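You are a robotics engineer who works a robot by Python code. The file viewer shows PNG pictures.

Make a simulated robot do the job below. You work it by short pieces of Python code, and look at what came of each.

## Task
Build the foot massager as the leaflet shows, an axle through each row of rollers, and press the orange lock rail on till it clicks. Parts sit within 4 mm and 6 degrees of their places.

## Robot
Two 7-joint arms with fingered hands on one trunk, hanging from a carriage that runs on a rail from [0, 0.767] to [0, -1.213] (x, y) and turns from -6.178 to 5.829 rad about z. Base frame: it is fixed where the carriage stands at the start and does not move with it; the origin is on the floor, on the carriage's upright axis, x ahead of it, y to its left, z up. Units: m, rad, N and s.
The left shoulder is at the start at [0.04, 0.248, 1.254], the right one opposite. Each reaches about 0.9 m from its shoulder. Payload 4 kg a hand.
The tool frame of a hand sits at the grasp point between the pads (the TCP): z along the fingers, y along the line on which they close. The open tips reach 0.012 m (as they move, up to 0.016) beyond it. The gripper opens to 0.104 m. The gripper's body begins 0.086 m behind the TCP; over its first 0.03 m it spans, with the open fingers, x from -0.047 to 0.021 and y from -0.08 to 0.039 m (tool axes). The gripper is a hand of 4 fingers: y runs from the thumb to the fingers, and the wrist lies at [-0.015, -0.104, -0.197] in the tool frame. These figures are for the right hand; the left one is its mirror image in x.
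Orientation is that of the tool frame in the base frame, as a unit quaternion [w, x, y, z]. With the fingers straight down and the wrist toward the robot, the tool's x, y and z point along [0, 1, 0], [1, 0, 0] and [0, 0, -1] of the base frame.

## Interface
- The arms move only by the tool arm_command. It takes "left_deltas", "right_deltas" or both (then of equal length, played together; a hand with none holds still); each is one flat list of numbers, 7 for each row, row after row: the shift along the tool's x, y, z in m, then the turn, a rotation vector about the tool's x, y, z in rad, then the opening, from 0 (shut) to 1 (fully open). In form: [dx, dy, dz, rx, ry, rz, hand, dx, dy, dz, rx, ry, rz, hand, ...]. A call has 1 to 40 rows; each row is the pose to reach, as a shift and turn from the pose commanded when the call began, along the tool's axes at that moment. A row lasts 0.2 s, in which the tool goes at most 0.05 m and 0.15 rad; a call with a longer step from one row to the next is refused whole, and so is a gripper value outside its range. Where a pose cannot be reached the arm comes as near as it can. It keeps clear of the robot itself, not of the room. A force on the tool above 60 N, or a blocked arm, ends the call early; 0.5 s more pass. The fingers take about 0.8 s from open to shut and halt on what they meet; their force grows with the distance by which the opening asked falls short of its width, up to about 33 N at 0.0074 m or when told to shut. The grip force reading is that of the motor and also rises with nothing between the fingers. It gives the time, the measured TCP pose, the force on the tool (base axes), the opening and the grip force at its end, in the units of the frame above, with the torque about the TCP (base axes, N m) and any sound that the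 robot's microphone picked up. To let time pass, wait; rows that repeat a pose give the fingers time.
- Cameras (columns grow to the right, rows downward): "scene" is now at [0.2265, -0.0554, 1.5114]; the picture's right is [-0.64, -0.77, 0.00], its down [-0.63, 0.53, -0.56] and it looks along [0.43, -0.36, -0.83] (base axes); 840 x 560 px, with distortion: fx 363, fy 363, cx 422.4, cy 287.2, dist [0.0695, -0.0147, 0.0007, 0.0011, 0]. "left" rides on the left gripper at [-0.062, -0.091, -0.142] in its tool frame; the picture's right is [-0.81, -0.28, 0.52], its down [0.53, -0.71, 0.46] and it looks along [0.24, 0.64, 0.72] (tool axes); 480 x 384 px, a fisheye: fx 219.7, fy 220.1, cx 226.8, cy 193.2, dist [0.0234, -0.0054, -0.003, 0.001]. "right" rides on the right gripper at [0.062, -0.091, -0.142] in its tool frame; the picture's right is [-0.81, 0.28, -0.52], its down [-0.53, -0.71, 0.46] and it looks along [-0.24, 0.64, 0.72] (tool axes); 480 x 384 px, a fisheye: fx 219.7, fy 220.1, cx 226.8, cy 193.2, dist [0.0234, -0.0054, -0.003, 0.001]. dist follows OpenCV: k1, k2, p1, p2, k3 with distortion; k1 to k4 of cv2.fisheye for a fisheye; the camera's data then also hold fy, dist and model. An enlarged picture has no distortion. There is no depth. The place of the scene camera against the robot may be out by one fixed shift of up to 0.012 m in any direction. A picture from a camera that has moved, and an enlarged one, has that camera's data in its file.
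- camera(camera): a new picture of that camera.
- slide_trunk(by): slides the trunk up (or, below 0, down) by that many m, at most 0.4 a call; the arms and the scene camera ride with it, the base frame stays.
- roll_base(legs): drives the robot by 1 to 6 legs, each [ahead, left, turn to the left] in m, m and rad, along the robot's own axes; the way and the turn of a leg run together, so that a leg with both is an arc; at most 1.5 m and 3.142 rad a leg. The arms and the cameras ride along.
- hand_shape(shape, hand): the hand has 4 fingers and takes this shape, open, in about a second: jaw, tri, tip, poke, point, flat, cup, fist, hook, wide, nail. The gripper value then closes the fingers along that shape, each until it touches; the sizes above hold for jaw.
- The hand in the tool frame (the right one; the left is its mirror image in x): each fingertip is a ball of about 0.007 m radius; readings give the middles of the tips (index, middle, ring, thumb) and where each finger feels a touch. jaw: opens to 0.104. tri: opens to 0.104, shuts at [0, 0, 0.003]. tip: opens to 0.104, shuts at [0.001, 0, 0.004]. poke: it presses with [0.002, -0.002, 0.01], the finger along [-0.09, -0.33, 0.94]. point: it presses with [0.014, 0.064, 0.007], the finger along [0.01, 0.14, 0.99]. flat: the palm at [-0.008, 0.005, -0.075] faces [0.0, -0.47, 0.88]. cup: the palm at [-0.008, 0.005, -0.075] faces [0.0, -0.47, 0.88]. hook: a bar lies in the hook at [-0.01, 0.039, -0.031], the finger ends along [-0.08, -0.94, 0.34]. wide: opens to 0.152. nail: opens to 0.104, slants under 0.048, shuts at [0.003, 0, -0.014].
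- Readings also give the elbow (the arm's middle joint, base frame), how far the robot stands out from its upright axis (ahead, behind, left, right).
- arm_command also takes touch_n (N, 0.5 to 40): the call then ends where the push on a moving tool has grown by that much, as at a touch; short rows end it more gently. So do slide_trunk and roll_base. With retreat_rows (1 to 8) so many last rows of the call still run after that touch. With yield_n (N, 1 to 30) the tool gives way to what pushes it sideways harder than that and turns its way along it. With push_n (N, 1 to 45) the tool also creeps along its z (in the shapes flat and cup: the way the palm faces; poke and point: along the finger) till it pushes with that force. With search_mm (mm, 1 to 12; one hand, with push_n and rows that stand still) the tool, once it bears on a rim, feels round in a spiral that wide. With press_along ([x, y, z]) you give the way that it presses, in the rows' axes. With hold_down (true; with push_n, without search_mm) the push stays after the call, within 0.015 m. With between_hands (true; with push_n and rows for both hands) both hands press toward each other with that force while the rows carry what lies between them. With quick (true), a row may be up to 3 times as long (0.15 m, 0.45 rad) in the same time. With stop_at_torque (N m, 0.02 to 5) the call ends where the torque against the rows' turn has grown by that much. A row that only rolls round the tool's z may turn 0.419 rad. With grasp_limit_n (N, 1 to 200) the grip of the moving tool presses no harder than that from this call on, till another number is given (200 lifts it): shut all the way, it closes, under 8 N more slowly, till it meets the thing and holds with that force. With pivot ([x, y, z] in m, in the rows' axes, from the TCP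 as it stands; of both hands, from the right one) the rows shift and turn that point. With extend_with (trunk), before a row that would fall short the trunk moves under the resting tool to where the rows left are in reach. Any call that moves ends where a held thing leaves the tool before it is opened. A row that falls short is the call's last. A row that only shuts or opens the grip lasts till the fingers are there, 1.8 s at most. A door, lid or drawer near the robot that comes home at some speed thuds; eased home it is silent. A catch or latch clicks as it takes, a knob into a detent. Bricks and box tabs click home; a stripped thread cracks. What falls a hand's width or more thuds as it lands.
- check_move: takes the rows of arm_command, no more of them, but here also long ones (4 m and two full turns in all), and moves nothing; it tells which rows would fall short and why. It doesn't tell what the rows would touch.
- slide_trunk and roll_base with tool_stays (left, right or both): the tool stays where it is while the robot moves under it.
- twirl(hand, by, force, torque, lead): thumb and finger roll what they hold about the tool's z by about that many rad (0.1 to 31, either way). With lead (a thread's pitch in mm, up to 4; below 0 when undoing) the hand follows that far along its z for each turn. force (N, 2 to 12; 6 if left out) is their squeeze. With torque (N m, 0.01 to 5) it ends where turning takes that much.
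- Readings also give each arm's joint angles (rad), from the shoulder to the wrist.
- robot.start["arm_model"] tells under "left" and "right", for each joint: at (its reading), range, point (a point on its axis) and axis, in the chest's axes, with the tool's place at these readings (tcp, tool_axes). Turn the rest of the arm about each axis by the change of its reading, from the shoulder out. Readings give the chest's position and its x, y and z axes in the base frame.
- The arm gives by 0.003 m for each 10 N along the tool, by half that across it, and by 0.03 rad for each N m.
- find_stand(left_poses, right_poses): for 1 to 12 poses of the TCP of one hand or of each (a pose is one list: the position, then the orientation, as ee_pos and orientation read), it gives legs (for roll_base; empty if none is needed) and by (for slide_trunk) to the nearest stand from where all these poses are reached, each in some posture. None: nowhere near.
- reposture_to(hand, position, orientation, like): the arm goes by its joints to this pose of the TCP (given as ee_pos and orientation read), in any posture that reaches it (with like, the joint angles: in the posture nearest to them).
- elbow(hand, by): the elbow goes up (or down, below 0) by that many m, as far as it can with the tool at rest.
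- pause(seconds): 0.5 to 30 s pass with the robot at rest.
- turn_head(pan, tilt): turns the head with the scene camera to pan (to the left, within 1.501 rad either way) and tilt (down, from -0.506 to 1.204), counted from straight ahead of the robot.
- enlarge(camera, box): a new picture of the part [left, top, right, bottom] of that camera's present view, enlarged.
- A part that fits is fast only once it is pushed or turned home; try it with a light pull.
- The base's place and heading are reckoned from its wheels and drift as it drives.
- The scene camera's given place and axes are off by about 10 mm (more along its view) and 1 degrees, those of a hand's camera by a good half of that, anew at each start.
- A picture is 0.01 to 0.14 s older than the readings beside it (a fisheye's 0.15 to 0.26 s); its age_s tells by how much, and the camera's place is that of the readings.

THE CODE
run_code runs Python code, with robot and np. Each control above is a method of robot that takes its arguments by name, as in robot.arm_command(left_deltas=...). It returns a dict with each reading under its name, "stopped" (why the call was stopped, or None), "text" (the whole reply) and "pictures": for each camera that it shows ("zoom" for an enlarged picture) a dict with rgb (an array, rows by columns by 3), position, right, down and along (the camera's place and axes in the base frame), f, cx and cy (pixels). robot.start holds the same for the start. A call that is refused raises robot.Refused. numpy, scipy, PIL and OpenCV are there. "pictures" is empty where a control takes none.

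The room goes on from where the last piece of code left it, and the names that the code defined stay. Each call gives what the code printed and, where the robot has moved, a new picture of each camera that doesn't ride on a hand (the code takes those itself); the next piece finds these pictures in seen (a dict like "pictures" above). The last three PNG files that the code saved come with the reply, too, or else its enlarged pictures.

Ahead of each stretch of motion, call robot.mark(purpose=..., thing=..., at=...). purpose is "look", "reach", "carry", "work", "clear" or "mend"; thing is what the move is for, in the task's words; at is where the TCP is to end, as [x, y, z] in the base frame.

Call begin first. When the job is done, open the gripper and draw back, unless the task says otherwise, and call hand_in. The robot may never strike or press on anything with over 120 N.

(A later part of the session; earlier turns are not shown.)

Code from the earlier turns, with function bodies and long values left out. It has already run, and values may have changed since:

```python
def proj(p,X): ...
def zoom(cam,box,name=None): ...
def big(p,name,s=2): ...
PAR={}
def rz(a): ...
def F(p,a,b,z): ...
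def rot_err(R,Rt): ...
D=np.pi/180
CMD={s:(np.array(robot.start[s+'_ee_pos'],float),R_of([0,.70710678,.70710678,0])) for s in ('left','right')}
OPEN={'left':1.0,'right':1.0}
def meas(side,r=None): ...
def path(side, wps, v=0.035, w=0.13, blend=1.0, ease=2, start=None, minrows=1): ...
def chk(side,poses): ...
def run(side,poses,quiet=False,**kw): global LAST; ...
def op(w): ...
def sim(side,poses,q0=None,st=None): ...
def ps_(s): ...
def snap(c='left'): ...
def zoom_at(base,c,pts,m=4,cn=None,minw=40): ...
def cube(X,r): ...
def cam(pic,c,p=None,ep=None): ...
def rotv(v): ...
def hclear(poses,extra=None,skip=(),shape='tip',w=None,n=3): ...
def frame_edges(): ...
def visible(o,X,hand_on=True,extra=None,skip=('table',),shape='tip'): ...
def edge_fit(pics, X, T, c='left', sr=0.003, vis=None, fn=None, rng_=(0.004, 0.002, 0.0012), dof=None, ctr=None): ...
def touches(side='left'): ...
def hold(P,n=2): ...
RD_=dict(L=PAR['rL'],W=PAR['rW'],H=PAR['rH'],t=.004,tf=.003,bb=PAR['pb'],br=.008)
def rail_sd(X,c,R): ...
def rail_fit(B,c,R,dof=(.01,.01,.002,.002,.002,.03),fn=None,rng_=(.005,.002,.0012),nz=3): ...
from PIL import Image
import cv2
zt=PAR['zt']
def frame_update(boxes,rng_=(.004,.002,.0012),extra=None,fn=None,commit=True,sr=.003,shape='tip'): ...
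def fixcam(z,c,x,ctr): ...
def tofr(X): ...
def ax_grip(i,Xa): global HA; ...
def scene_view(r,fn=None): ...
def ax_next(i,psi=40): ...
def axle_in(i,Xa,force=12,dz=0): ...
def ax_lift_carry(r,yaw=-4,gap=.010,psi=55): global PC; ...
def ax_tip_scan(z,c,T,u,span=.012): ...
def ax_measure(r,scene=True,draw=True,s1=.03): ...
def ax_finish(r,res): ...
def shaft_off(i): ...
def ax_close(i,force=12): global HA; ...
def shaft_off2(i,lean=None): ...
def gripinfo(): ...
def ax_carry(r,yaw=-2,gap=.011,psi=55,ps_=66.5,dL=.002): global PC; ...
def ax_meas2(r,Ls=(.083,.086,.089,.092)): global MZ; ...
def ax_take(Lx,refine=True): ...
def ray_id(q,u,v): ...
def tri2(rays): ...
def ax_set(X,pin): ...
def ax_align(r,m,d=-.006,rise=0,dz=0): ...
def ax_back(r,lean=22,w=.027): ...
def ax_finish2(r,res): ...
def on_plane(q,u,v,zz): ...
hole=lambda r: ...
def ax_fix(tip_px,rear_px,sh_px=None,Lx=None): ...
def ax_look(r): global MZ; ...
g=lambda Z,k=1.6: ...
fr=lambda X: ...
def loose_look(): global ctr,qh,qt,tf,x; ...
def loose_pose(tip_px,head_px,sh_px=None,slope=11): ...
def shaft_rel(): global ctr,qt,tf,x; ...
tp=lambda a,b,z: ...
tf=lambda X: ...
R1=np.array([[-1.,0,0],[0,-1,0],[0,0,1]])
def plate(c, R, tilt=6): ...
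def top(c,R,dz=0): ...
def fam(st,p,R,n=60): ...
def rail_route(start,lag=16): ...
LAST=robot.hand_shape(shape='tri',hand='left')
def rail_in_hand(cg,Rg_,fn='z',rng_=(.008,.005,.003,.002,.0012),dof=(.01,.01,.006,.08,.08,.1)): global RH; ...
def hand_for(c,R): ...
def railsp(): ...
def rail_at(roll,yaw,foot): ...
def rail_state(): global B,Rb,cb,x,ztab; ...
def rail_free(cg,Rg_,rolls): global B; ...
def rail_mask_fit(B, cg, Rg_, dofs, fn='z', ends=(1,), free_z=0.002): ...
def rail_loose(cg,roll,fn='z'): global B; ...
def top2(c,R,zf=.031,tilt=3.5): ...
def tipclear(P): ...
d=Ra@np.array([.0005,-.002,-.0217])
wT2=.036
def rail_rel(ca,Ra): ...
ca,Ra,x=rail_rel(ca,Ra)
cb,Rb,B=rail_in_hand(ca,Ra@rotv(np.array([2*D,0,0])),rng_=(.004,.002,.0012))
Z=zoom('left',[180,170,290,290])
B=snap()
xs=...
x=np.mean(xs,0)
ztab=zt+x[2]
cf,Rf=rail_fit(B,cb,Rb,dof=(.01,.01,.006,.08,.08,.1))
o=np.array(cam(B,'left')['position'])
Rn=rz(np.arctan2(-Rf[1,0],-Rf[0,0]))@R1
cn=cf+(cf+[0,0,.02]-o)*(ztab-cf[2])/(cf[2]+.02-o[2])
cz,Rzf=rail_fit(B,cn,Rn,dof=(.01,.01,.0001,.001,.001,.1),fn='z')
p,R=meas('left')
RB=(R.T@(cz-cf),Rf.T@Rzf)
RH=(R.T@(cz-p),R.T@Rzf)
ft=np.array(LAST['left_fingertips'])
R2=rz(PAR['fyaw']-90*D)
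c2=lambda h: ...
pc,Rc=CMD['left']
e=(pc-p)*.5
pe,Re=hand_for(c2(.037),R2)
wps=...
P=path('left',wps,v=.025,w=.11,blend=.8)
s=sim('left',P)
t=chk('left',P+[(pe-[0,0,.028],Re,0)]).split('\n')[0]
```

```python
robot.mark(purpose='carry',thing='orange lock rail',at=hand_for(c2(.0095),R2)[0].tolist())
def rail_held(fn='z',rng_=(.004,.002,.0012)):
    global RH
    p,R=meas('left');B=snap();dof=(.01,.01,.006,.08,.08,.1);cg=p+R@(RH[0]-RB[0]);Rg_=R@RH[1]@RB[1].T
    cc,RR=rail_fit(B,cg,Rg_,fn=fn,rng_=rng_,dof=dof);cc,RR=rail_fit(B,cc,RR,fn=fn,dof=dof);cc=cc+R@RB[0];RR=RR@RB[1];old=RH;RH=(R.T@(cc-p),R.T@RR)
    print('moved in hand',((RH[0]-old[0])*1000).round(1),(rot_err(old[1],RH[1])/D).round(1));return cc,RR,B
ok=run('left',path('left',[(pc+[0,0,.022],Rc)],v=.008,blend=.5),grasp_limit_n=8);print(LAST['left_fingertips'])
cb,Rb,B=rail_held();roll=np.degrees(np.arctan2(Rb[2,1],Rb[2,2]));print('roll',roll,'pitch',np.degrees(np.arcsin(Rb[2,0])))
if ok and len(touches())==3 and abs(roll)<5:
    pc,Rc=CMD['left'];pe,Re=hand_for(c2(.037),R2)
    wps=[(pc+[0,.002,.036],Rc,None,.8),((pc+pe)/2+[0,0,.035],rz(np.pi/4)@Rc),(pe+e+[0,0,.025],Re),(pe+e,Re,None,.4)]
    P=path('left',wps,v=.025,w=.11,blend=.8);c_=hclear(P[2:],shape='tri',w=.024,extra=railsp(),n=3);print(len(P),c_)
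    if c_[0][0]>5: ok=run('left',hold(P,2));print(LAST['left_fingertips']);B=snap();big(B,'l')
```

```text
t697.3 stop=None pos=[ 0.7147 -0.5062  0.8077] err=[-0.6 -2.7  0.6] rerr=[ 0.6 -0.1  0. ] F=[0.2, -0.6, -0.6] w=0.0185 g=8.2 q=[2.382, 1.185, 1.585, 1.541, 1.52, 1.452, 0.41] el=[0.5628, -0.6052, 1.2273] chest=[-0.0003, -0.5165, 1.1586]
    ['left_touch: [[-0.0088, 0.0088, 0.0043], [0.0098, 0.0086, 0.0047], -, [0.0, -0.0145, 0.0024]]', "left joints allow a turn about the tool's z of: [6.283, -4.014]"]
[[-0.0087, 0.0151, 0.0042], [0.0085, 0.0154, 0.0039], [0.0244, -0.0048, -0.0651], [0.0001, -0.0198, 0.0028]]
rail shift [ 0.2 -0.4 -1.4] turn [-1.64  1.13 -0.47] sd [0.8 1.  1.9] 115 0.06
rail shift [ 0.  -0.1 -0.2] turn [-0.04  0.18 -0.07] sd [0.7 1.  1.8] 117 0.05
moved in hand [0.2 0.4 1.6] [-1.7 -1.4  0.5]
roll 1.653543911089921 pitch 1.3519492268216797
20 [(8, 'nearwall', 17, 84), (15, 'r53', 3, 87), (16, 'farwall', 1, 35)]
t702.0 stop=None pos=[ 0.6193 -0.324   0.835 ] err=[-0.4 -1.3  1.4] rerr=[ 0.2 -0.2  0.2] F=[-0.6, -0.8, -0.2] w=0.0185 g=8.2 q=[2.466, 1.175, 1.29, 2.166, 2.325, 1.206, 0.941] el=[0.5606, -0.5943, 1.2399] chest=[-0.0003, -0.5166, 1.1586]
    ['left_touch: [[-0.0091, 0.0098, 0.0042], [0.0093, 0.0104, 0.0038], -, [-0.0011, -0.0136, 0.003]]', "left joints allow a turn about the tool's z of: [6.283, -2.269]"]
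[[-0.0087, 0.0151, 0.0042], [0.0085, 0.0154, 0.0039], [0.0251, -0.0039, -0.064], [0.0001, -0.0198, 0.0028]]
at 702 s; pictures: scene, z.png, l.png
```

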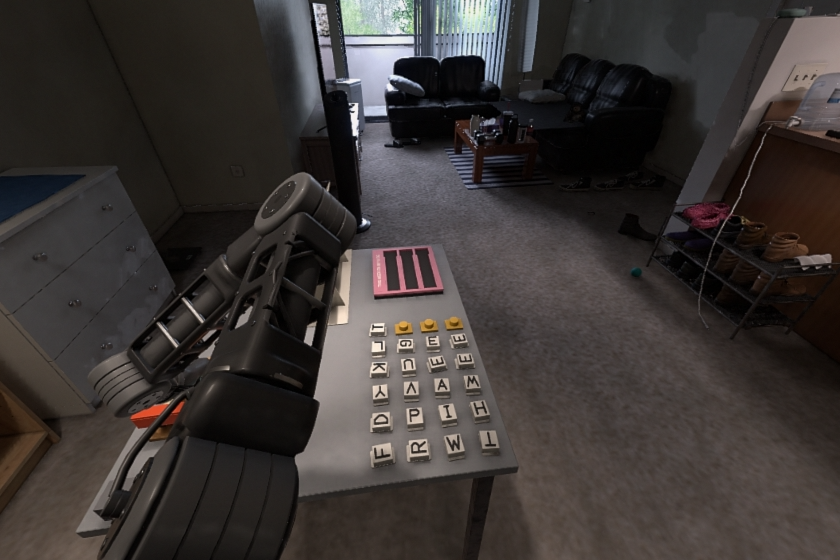

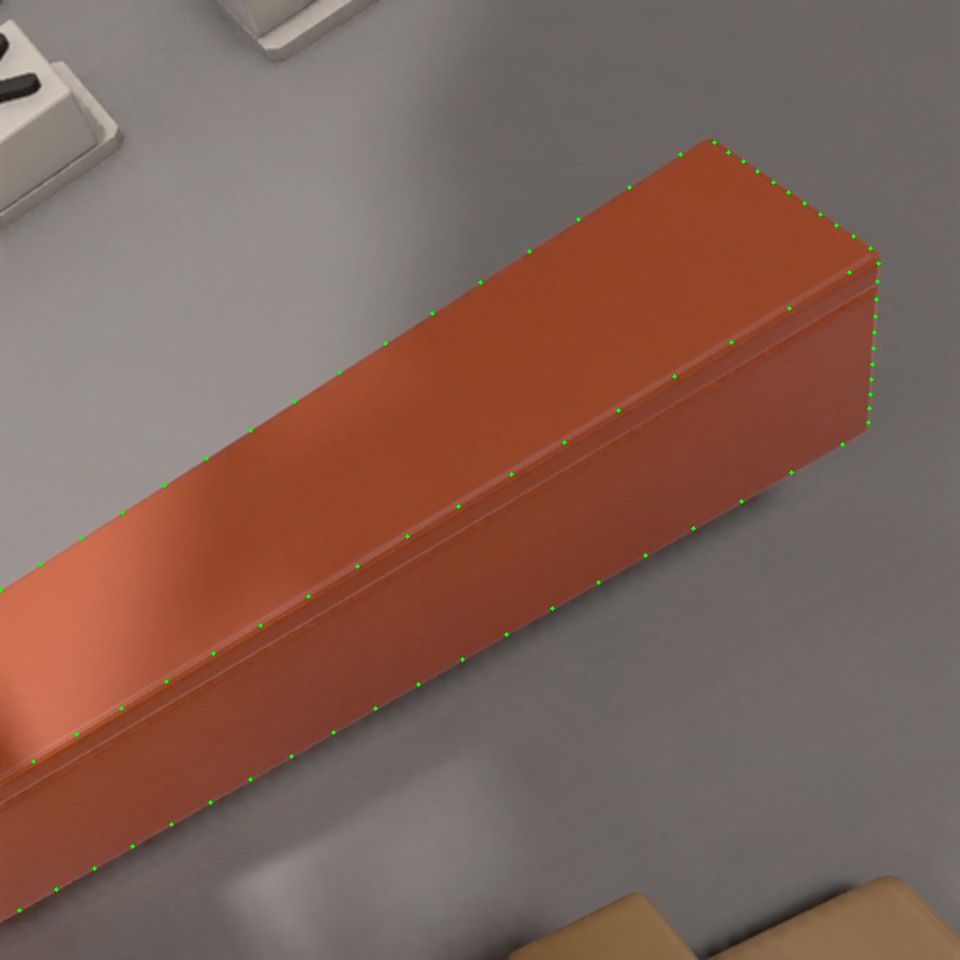

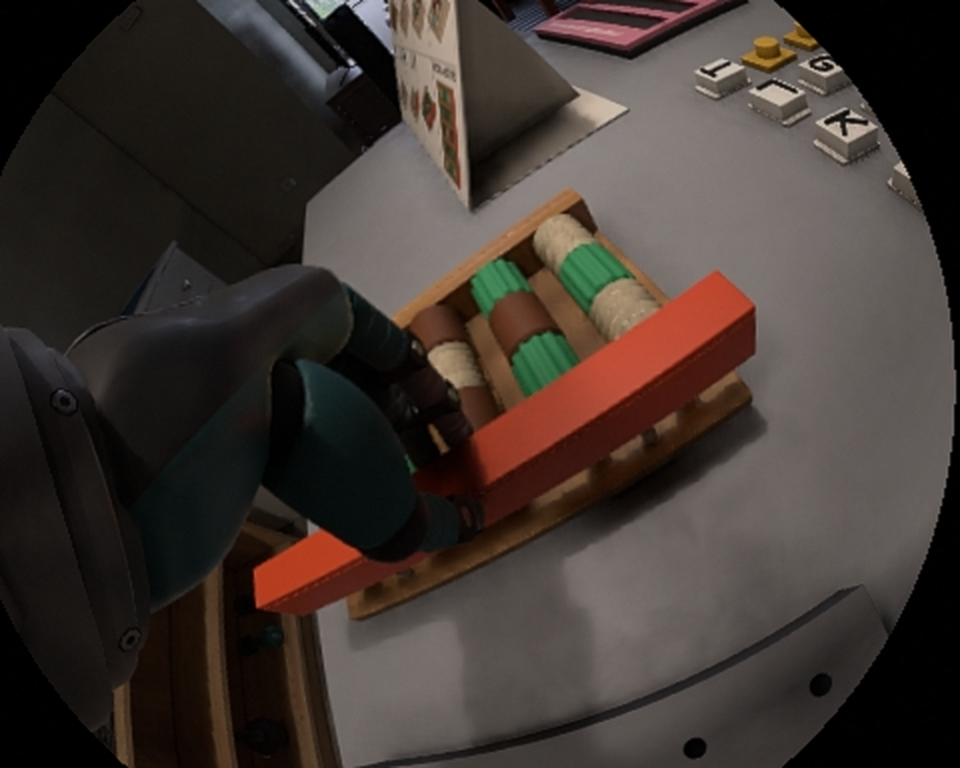

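```python
def frame_under(cb,Rb,fn=None,rng_=(.004,.002,.0012)):
    B=snap();X,T=frame_edges();o=np.array(cam(B,'left')['position']);vis=visible(o,X,shape='tri');d=o-X;d/=np.linalg.norm(d,axis=1)[:,None]
    vis&=rail_sd(X[:,None]+d[:,None]*np.arange(.0,.12,.001)[None,:,None],cb,Rb).min(1)>.0015
    pics=[zoom('left',b) for b in ([290,150,400,260],[160,240,270,330],[230,190,340,300],[200,80,350,190])]
    x,sd,n,med,ctr=edge_fit(pics,X,T,vis=vis,fn=fn,ctr=F(PAR,-.0868,0,.02),rng_=rng_,dof=[.01,.01,.004,.004,.004,.03])
    print('frame at',(x[:3]*1000).round(1),'turn',(x[3:]/D).round(2),'sd',(sd[:3]*1000).round(1),n,round(med*1000,2));return x,ctr
def boss_off(fn='z',draw=True):
    global cb,Rb,B,xf,TF,RREL
    cb,Rb,B=rail_held(fn=fn);xf,ctr=frame_under(cb,Rb,fn='zf' if draw else None);Ri=rotv(xf[3:]).T;TF=lambda X:Ri@(X-ctr-xf[:3])+ctr
    out=[(tofr(TF(cb+Rb@[s_*RD_['bb'],0,0]))-[-.0868,-s_*.0781,PAR['Hb']])*1000 for s_ in (-1,1)];RREL=rot_err(rz(PAR['fyaw']-90*D),Ri@Rb)
    print('boss from pin (+y one, -y one):',[o.round(1).tolist() for o in out],'turn (world xyz)',(rot_err(np.eye(3),Ri@Rb@rz(PAR['fyaw']-90*D).T)/D).round(2))
    if draw:
        ims=[]
        for s_ in (1,-1):
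            Xp=F(PAR,-.0868,s_*.0781,PAR['Hb']);Z=fixcam(zoom_at(B,'left',cube(Xp+[0,0,.008]+xf[:3],.018),m=0),'left',xf,ctr);im=g(Z,2.6).copy();th=np.arange(0,6.28,.4)
            for zz,rr in ((0,.004),(.0107,.0022)):
                for a,b in proj(cam(Z,'id'),Xp+np.stack([rr*np.cos(th),rr*np.sin(th),zz+0*th],1)): cv2.circle(im,(int(round(a)),int(round(b))),1,(0,255,255),-1)
            ims.append(im)
        Image.fromarray(np.hstack(ims)).save('zp.png')
    return np.array(out)/1000,Ri@Rb
bo,Rrel=boss_off()
```

```text
rail shift [ 0.7  0.  -0.7] turn [-0.15  0.15 -0.03] sd [0.9 0.7 1.9] 114 0.06
rail shift [-0.2  0.1  0.6] turn [ 0.28 -0.09  0.1 ] sd [0.6 0.7 1.2] 115 0.05
moved in hand [0.1 0.5 0.1] [ 0.1  0.1 -0.1]
frame at [-1.9  0.3  1.7] turn [-0.02 -0.02  0.21] sd [0.4 0.5 0.9] 98 0.07
boss from pin (+y one, -y one): [[2.5, -0.9, 37.4], [2.8, -0.8, 36.3]] turn (world xyz) [ 0.4  -0.11  0.1 ]
at 702 s; pictures: z.png, zf.png, zp.png
```

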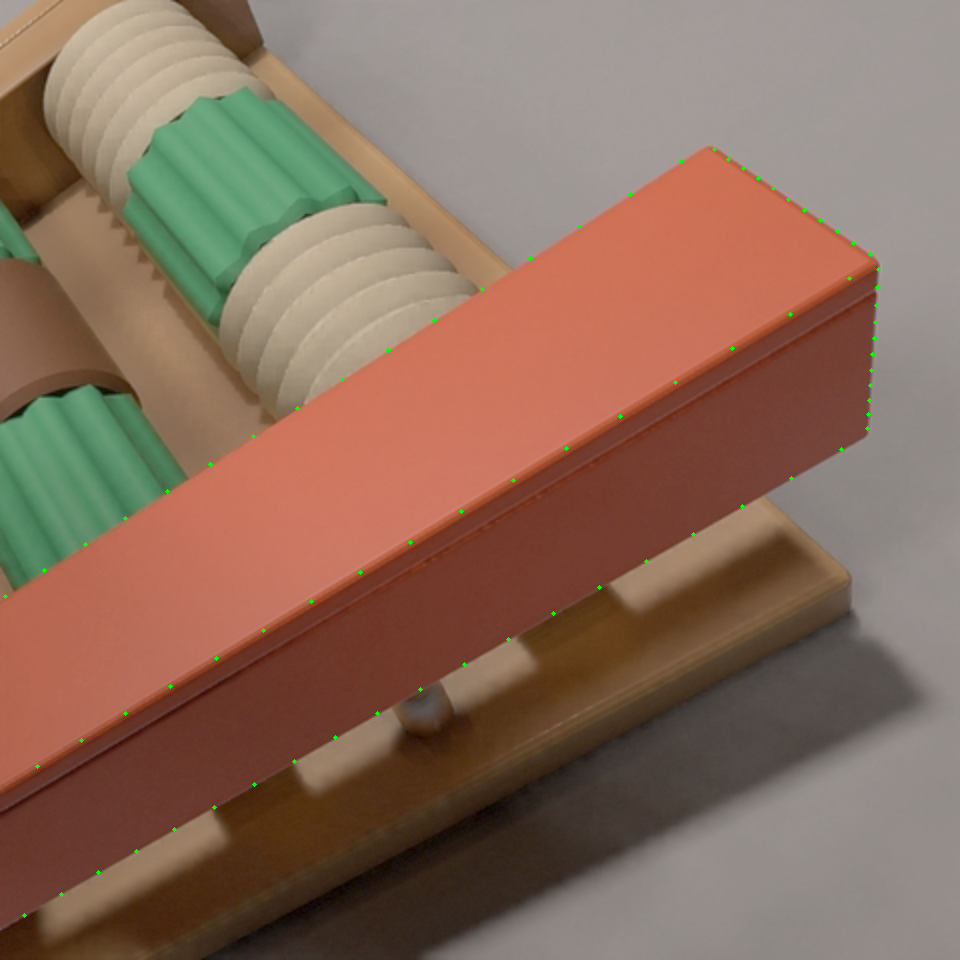

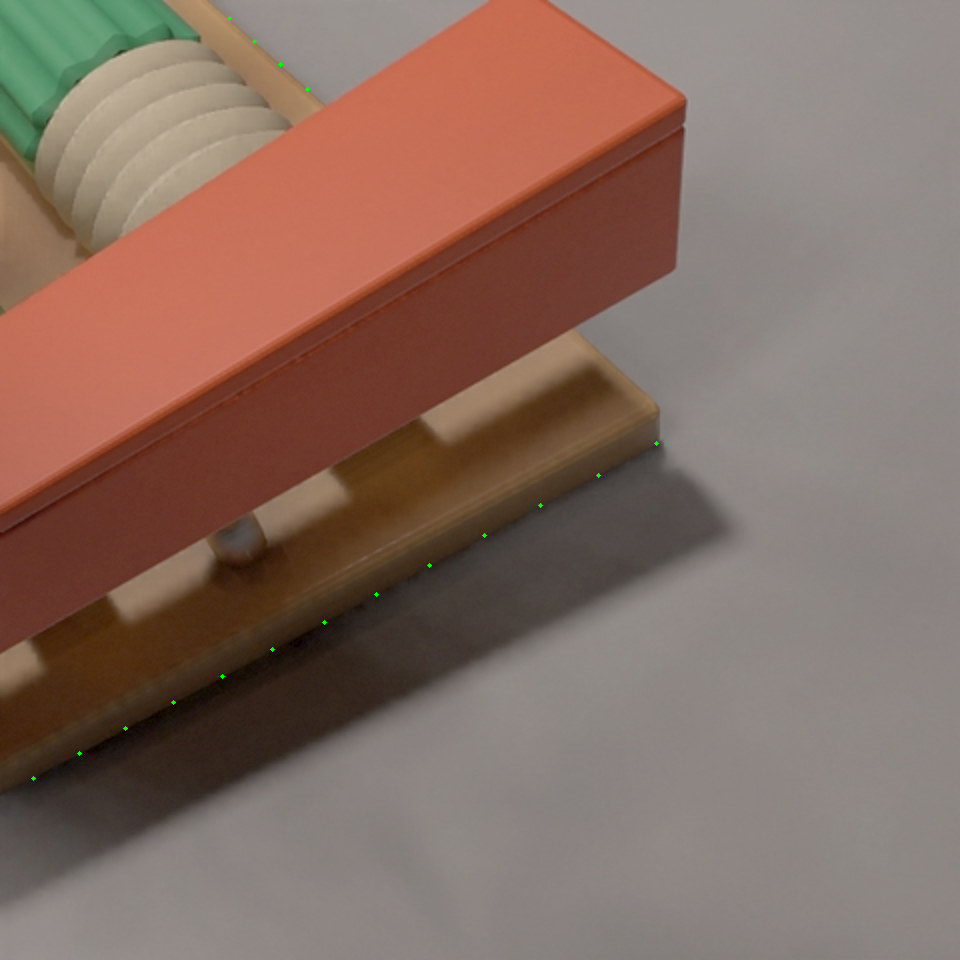

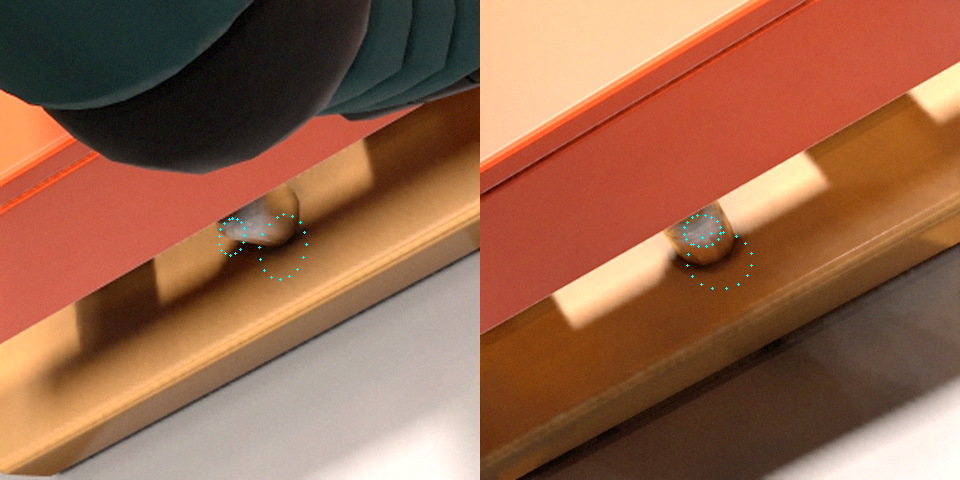

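```python
def frame_edges2():
    X,T=frame_edges();p=PAR;E=[];Le,Lh,Hb=p['Le'],p['Lh'],p['Hb']
    def line(a,b,step=.008):
        a=np.array(a);b=np.array(b);L=np.linalg.norm(b-a);n=max(2,int(L/step))
        for t in (np.arange(n)+.5)/n:E.append((*(a+(b-a)*t),*((b-a)/L)))
    line((-Le,-Lh,.0003),(-Le,Lh,.0003))
    for s in (-1,1):
        line((-Le,s*Lh,Hb),(-.0741,s*Lh,Hb),.0025);line((-Le,s*Lh,.001),(-Le,s*Lh,Hb-.001),.002)
        for t in np.arange(1.7,4.7,.3):E.append((-.0868+.004*np.cos(t),s*.0781+.004*np.sin(t),Hb,-np.sin(t),np.cos(t),0))
    E=np.array(E);Rz=rz(p['fyaw']);return np.r_[X,F(p,0,0,0)+E[:,:3]@Rz.T],np.r_[T,E[:,3:]@Rz.T]
FOFF=np.array([.0025,0,.0015])
def frame_under(cb,Rb,fn=None,rng_=(.002,.0015,.001)):
    global FOFF
    B=snap();X,T=frame_edges2();o=np.array(cam(B,'left')['position']);vis=visible(o,X,shape='tri',skip=('table',)) ;d=o-X-FOFF;d/=np.linalg.norm(d,axis=1)[:,None]
    vis&=rail_sd(X[:,None]+FOFF+d[:,None]*np.arange(.0,.12,.001)[None,:,None],cb,Rb).min(1)>.0012
    pics=[zoom('left',b) for b in ([290,150,400,260],[150,240,260,335],[230,190,340,300],[200,70,350,190])];c_=F(PAR,-.0868,0,.02)
    x,sd,n,med,ctr=edge_fit(pics,X+FOFF,T,vis=vis,fn=fn,ctr=c_+FOFF,rng_=rng_,dof=[.005,.005,.003,.004,.004,.02]);x=x.copy();x[:3]+=FOFF;FOFF=x[:3].copy()
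    print('frame at',(x[:3]*1000).round(1),'turn',(x[3:]/D).round(2),'sd',(sd[:3]*1000).round(1),n,round(med*1000,2));return x,c_
bo,Rrel=boss_off()
```

```text
rail shift [ 0.2 -0.1 -0.5] turn [-0.28  0.04 -0.09] sd [0.9 0.7 1.9] 113 0.05
rail shift [-0.2  0.1  0.5] turn [ 0.3  -0.    0.11] sd [0.6 0.7 1.2] 114 0.05
moved in hand [-0. -0. -0.] [ 0.  0. -0.]
frame at [2.6 0.3 1.2] turn [-0.07 -0.1   0.17] sd [0.2 0.3 0.4] 195 0.09
boss from pin (+y one, -y one): [[-1.9, -0.8, 37.9], [-1.5, -0.8, 36.6]] turn (world xyz) [0.48 0.   0.16]
at 702 s; pictures: z.png, zf.png, zp.png
```

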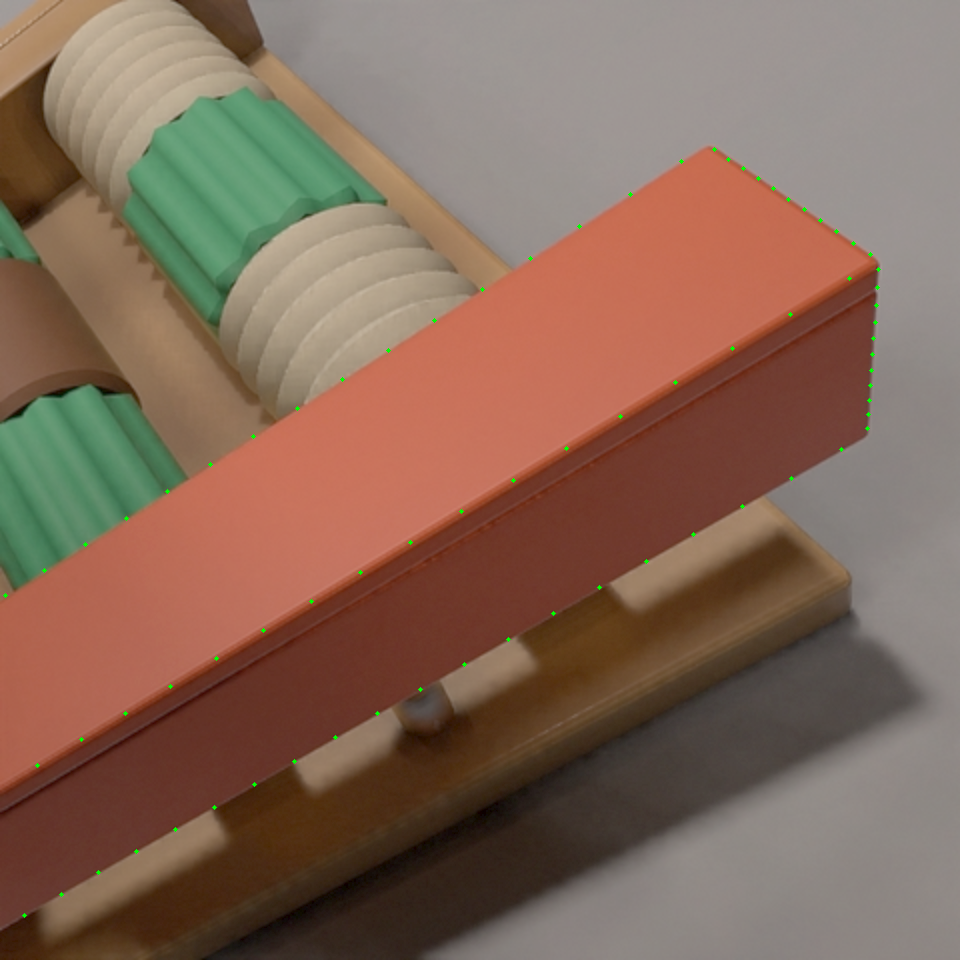

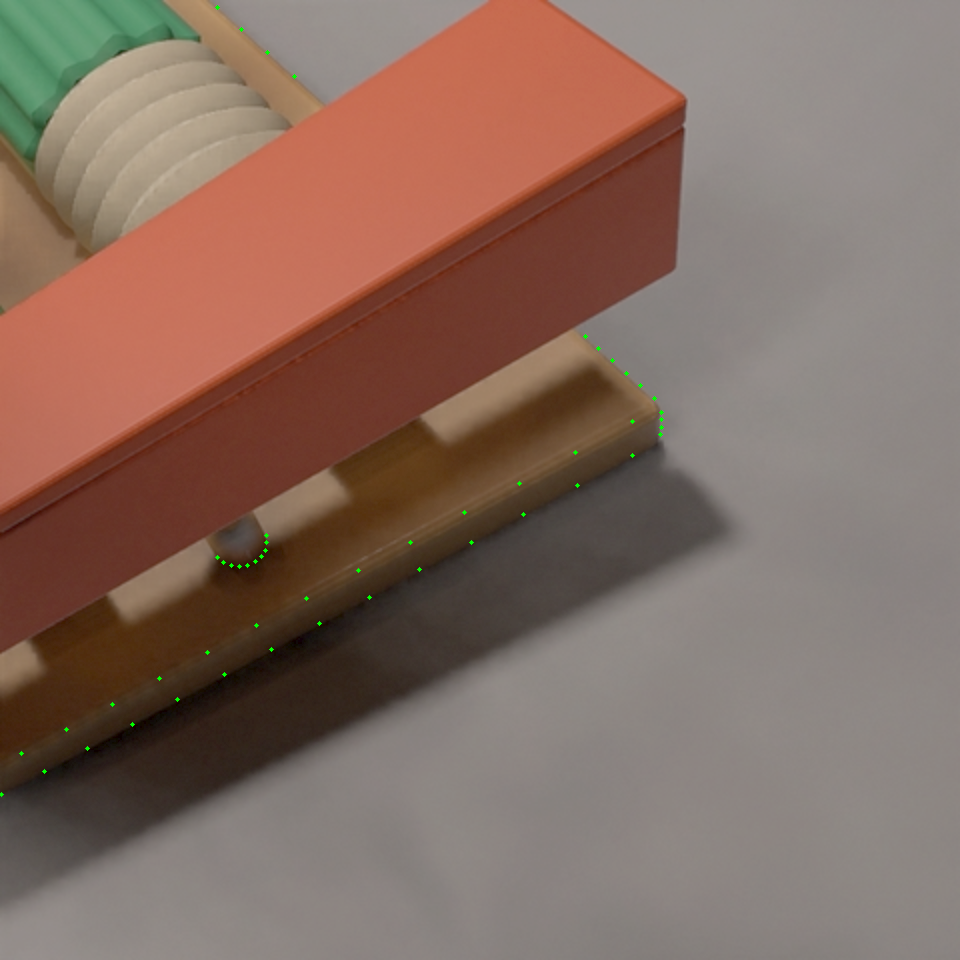

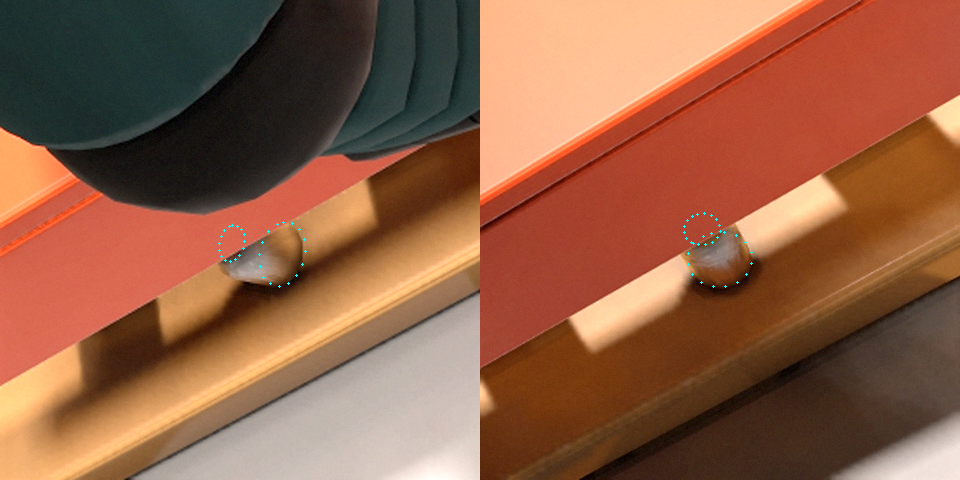

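```python
import inspect
print(PAR, RD_)
print(CMD['left'], meas('left'), OPEN)
```

```text
{'scene0_t0': -0.0034213929477100798, 'scene0_r0': -0.01986159699181943, 'scene0_t1': -0.00753181204500764, 'scene0_r1': 0.0012061512193657679, 'scene0_t2': -0.01856754195169138, 'scene0_r2': 0.005415825321954175, 'left_t0': -0.0010755565876729963, 'left_r0': 0.001005289581374205, 'left_t1': -0.0010177187011173596, 'left_r1': 0.0015095037876668802, 'left_t2': 0.0028839711618905877, 'left_r2': 0.002194468497275276, 'right_t0': -0.0001775928613273921, 'right_r0': -0.004727396900211986, 'right_t1': -0.004631161264143635, 'right_r1': -0.010484413026423866, 'right_t2': 0.007622730247986577, 'right_r2': -0.002347179689250842, 'zt': 0.7508047891930747, 'fx': np.float64(0.7046975120082254), 'fy': np.float64(-0.3194744104297068), 'fyaw': np.float64(0.024790145846976343), 'Lh': 0.13376648113982334, 'G': 0.06064423275879546, 'Tn': 0.01348273574993541, 'Tf': 0.01945580295246711, 'Hb': 0.01183390595111482, 'Hw': 0.04365045548820793, 'Le': 0.09949219064808991, 'Hh': 0.032429252362662746, 'P': 0.052067298591112816, 'pa': 0.0868334386952268, 'pb': 0.07807120942618886, 'ph': 0.022481431628017474, 'Hr': 0.039, 'hx': 0.4843082663792449, 'hy': -0.3120775470698043, 'hyaw': -0.0007829885063330565, 'hP': 0.049983517740665964, 'hH': 0.04014292597268377, 'aH': 0.1659751040920598, 'hL': 0.12965408596332764, 'hW': 0.024208090018822195, 'rx': 0.6254847028261589, 'ry': -0.5340007382527565, 'ryaw': 0.15668874903304217, 'rL': 0.13377535091986786, 'rW': 0.011852462547437192, 'rH': 0.033942261890076326, 'ribb': 0.014541163594425068, 'ribh': 0.0150639846174021, 'b_far1_x': 1.0811508233318843, 'b_far1_y': -0.2548521829904413, 'b_far2_x': 1.0399256024102483, 'b_far2_y': -0.18602147845421135, 'c1_x': 1.0427400000000002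, 'c1_y': -0.2951399999999999, 'g1_x': 1.0992, 'g1_y': -0.3512, 'g2_x': 1.0368, 'g2_y': -0.3418, 'g3_x': 0.8777386811295722, 'g3_y': -0.18046148202836312, 'c2_x': 0.95674, 'c2_y': -0.23723999999999998, 'g4_x': 0.9680900000000002, 'g4_y': -0.32913999999999977, 'c3_x': 1.0679830274749165, 'c3_y': -0.23653368936554045, 'c4_x': 1.0001051316218406, 'c4_y': -0.2685247280208896, 'g5_x': 0.9141269455828541, 'g5_y': -0.3044519670441631, 'b3_x': 0.8828, 'b3_y': -0.2445, 'c5_x': 0.9051807855799215, 'c5_y': -0.1901499629832196, 'b4_x': 0.8535, 'b4_y': -0.3975, 'g6_x': 0.8565951499417062, 'g6_y': -0.47826683518896873, 'tc_x': 1.3281033627225243, 'tc_y': -0.14259249808572405, 'tc_z': 0.7495680546110772, 'lf_x': 1.3279998198720122, 'lf_y': -0.3787598555440638, 'lf_z': 0.755066538265364, 'e0_x': -0.001117783591833025, 'e0_y': 0.0011589377411260376, 'e0_a': 0.001131652969849013, 'v0_t0': -0.0004933815618508361, 'v0_r0': 0.0021992845103308203, 'v0_t1': -6.993160861807158e-05, 'v0_r1': 0.0015181764608086334, 'v0_t2': -0.0003951696751422765, 'v0_r2': -0.0004764277630842749, 'vA_t0': -0.0005212564095752816, 'vA_r0': -0.0005030543377087446, 'vA_t1': -6.326403344199728e-05, 'vA_r1': 0.000646118272301311, 'vA_t2': -5.190776145779005e-05, 'vA_r2': 0.00022342170190321672, 'vB_t0': -0.00011225071549149575, 'vB_r0': 0.00023336723043512042, 'vB_t1': 0.00035502512525469396, 'vB_r1': -0.0001156160365545724, 'vB_t2': -0.00044315612579662203, 'vB_r2': -7.615895391527689e-05, 'vC_t0': 0.00014974066535000885, 'vC_r0': 2.8332366241228482e-05, 'vC_t1': 3.084497069857757e-05, 'vC_r1': -0.0008180357857281257, 'vC_t2': 0.0009430298530785028, 'vC_r2': 0.00016682476647575956, 'vD_t0': 0.0006091716523299685, 'vD_r0': 0.000677606042020099, 'vD_t1': -2.6873809377641924e-06, 'vD_r1': -0.00048096565720756915, 'vD_t2':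 -0.00018650148254189465, 'vD_r2': -0.00023826558726810915, 'vE_t0': -5.071706552525323e-05, 'vE_r0': 0.0010375111159621312, 'vE_t1': -0.00037701194602685344, 'vE_r1': -0.002711327059206547, 'vE_t2': 0.000168167420829133, 'vE_r2': 0.0003412898377839702, 'held_x': 0.8982320475446448, 'held_y': -0.1929406377771151, 'id_t0': 0.0, 'id_r0': 0.0, 'id_t1': 0.0, 'id_r1': 0.0, 'id_t2': 0.0, 'id_r2': 0.0} {'L': 0.13377535091986786, 'W': 0.011852462547437192, 'H': 0.033442261890076326, 't': 0.0042, 'tf': np.float64(0.0042), 'bb': 0.07807120942618886, 'br': 0.0082}
(array([ 0.61965525, -0.32266813,  0.83361165]), array([[-0.02139086,  0.99956043,  0.02052731],
       [ 0.99945594,  0.02086404,  0.02554426],
       [ 0.02510475,  0.02106255, -0.99946292]])) (array([ 0.6193, -0.324 ,  0.835 ]), array([[-0.02580319,  0.99938714,  0.02365468],
       [ 0.99923517,  0.02508935,  0.02999325],
       [ 0.02938139,  0.02441051, -0.99927016]])) {'left': 0.0, 'right': 1.0}
at 702 s; pictures: none, as the robot has not moved
```

```python
bo,Rrel=boss_off()
print(xf[:3]*1000, xf[3:]/D)
print(LAST['text'])
```

```text
rail shift [ 0.2 -0.1 -0.6] turn [-0.34  0.04 -0.12] sd [0.9 0.7 1.9] 114 0.06
rail shift [-0.2  0.1  0.6] turn [ 0.34 -0.07  0.12] sd [0.6 0.7 1.2] 114 0.05
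moved in hand [-0.  0.  0.] [-0.  0. -0.]
frame at [2.5 0.4 1.2] turn [-0.07 -0.11  0.16] sd [0.2 0.3 0.4] 195 0.1
boss from pin (+y one, -y one): [[-1.9, -0.9, 37.9], [-1.5, -0.8, 36.6]] turn (world xyz) [ 0.48 -0.02  0.17]
[2.54453251 0.36919684 1.21625965] [-0.07277831 -0.10794605  0.1597996 ]
clock: 702.0
left_ee_pos: [0.6193, -0.324, 0.835]
left_orientation: [-0.002, 0.698, 0.716, 0.019]
left_wrist_force: [-0.6, -0.8, -0.2]
left_mean force: [0.2, -0.01, -0.9]
left_torque: [-0.03, -0.01, 0.0]
left_width: 0.0185
left_finger_force: 8.2
left_shape: tri
left_fingertips: [[-0.0087, 0.0151, 0.0042], [0.0085, 0.0154, 0.0039], [0.0251, -0.0039, -0.064], [0.0001, -0.0198, 0.0028]]
left_touch: [[-0.0091, 0.0098, 0.0042], [0.0093, 0.0104, 0.0038], -, [-0.0011, -0.0136, 0.003]]
left_joint angles: [2.466, 1.175, 1.29, 2.166, 2.325, 1.206, 0.941]
left_elbow: [0.5606, -0.5943, 1.2399]
right_ee_pos: [-0.1999, -0.9844, 0.9049]
right_orientation: [0.0, 1.0, 0.014, 0.001]
right_wrist_force: [0.4, 0.6, -0.1]
right_mean force: [0.19, -0.08, 0.18]
right_torque: [0.04, 0.04, 0.01]
right_width: 0.1018
right_finger_force: 0.0
right_shape: tri
right_fingertips: [[0.0092, 0.058, 0.0033], [-0.0092, 0.0591, 0.0042], [-0.0248, -0.0079, -0.0545], [-0.0003, -0.0599, 0.002]]
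right_joint angles: [-0.735, 2.346, 0.463, 2.33, 0.874, -0.815, 1.74]
right_elbow: [-0.4676, -0.748, 1.3148]
left joints allow a turn about the tool's z of: [6.283, -2.269]
trunk travel left (down, up): [-0.361, 0.402]
robot x, y, heading: [0.0026, -0.5178, -1.547]
stands out: [0.539, 0.239, 0.677, 0.55]
chest position: [-0.0003, -0.5166, 1.1586]
chest axes: [[0.0277, -0.9996, 0.0], [0.9996, 0.0277, -0.0001], [0.0001, 0.0, 1.0]]
head pan, tilt: [1.421, 0.62]
at 702 s; pictures: z.png, zf.png, zp.png
```

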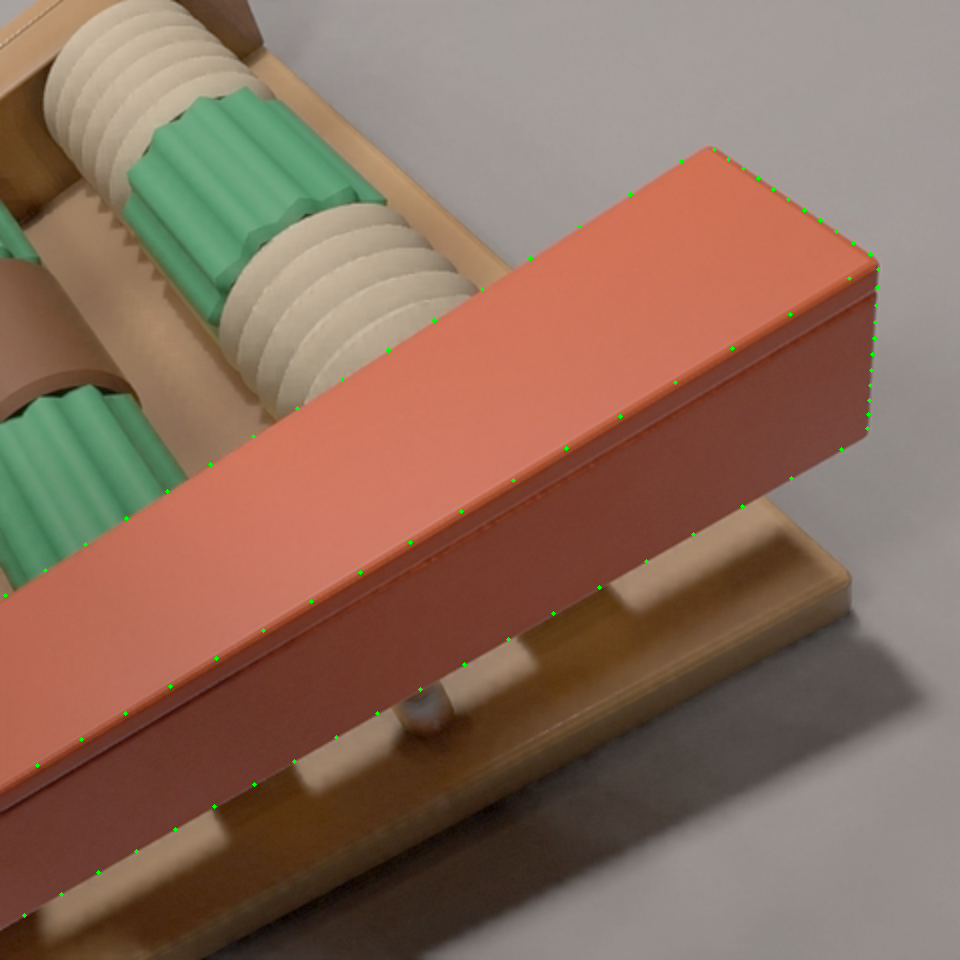

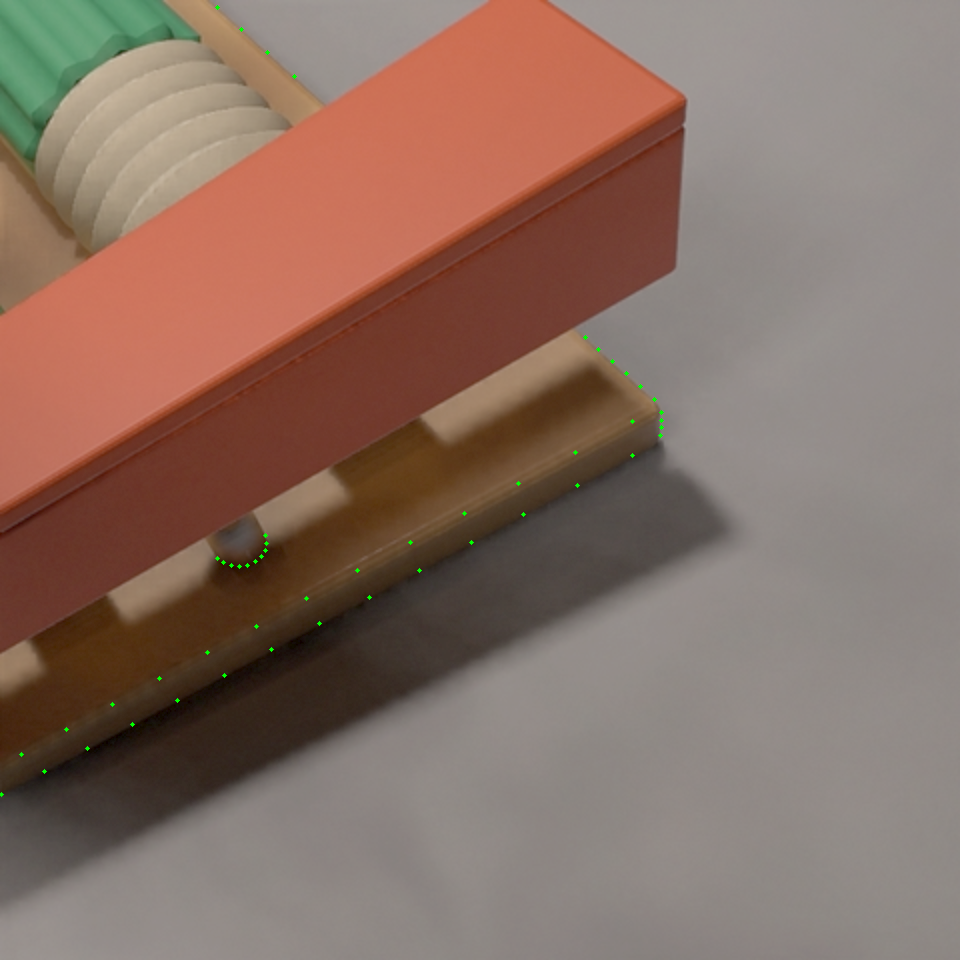

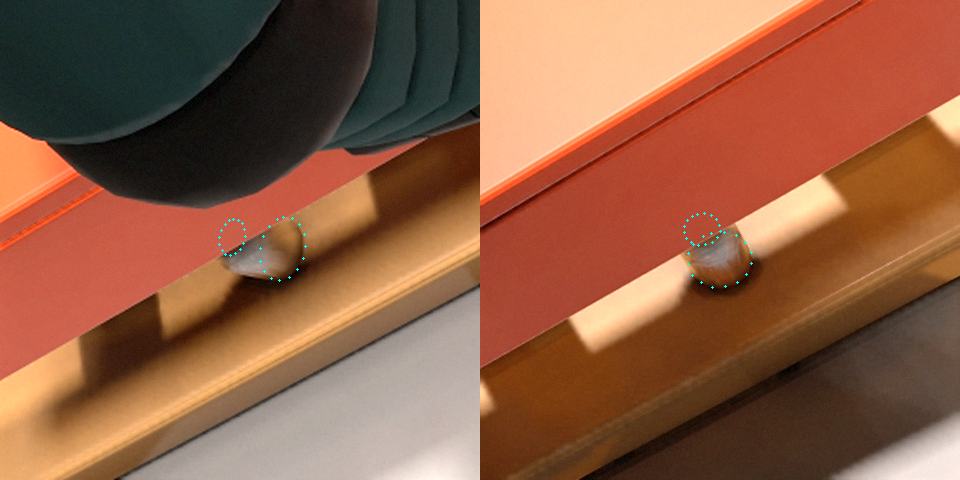

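```python
pc,Rc=CMD['left']
def corr(bo,Rrel,h,k=1.):
    pc,Rc=CMD['left'];m=bo.mean(0);d=rz(PAR['fyaw'])@np.array([-m[0]*k,-m[1]*k,h-m[2]])
    e=rot_err(np.eye(3),Rrel@rz(PAR['fyaw']-90*D).T);dR=rotv(-e*k)
    p,R=meas('left');cfoot=p+R@RH[0]
    return pc+d+(np.eye(3)-dR)@(cfoot-p),dR@Rc
pt,Rt=corr(bo,Rrel,.0142)
print(pt,(pt-pc)*1000)
P=hold(path('left',[(pt,Rt,0.)],v=.006),2)
print(len(P),hclear(P,shape='tri',w=.0225,n=4))
robot.mark(purpose='carry',thing='orange lock rail',at=pt.tolist())
run('left',P,touch_n=4)
bo,Rrel=boss_off()
```

```text
[ 0.62132643 -0.32150053  0.81054669] [  1.67117611   1.16760451 -23.06495476]
8 [(5, 'nearwall', 5, 17), (8, 'r31', 5, 0), (27, 'r21', 5, 14), (28, 'r41', 5, 17)]
t703.8 stop=None pos=[ 0.6194 -0.3231  0.8129] err=[-1.9 -1.6  2.4] rerr=[0.3 0.  0.6] F=[-0.6, -0.4, -2.0] w=0.0196 g=7.4 q=[2.485, 1.225, 1.316, 2.128, 2.36, 1.196, 0.915] el=[0.5665, -0.5807, 1.2293] chest=[-0.0003, -0.5165, 1.1586]
    ['left_touch: [[-0.0091, 0.0097, 0.0041], [0.0089, 0.0103, 0.0041], -, [-0.0007, -0.0137, 0.0034]]', "left joints allow a turn about the tool's z of: [6.283, -2.269]"]
rail shift [-2.5  0.7  1. ] turn [-1.84  0.34 -0.01] sd [0.6 0.8 1.2] 122 0.06
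rail shift [-0.1  0.1  0.1] turn [-0.14 -0.09 -0.05] sd [0.5 0.8 1. ] 124 0.06
moved in hand [ 0.9 -2.5 -1.1] [ 0.3 -2.   0. ]
frame at [ 4.2 -0.  -0.9] turn [-0.01  0.05 -0.2 ] sd [0.3 0.5 0.7] 148 0.15
boss from pin (+y one, -y one): [[-6.8, 1.1, 15.7], [-5.1, 1.2, 21.0]] turn (world xyz) [-1.98  0.33  0.64]
at 704 s; pictures: scene, z.png, zf.png, zp.png
```

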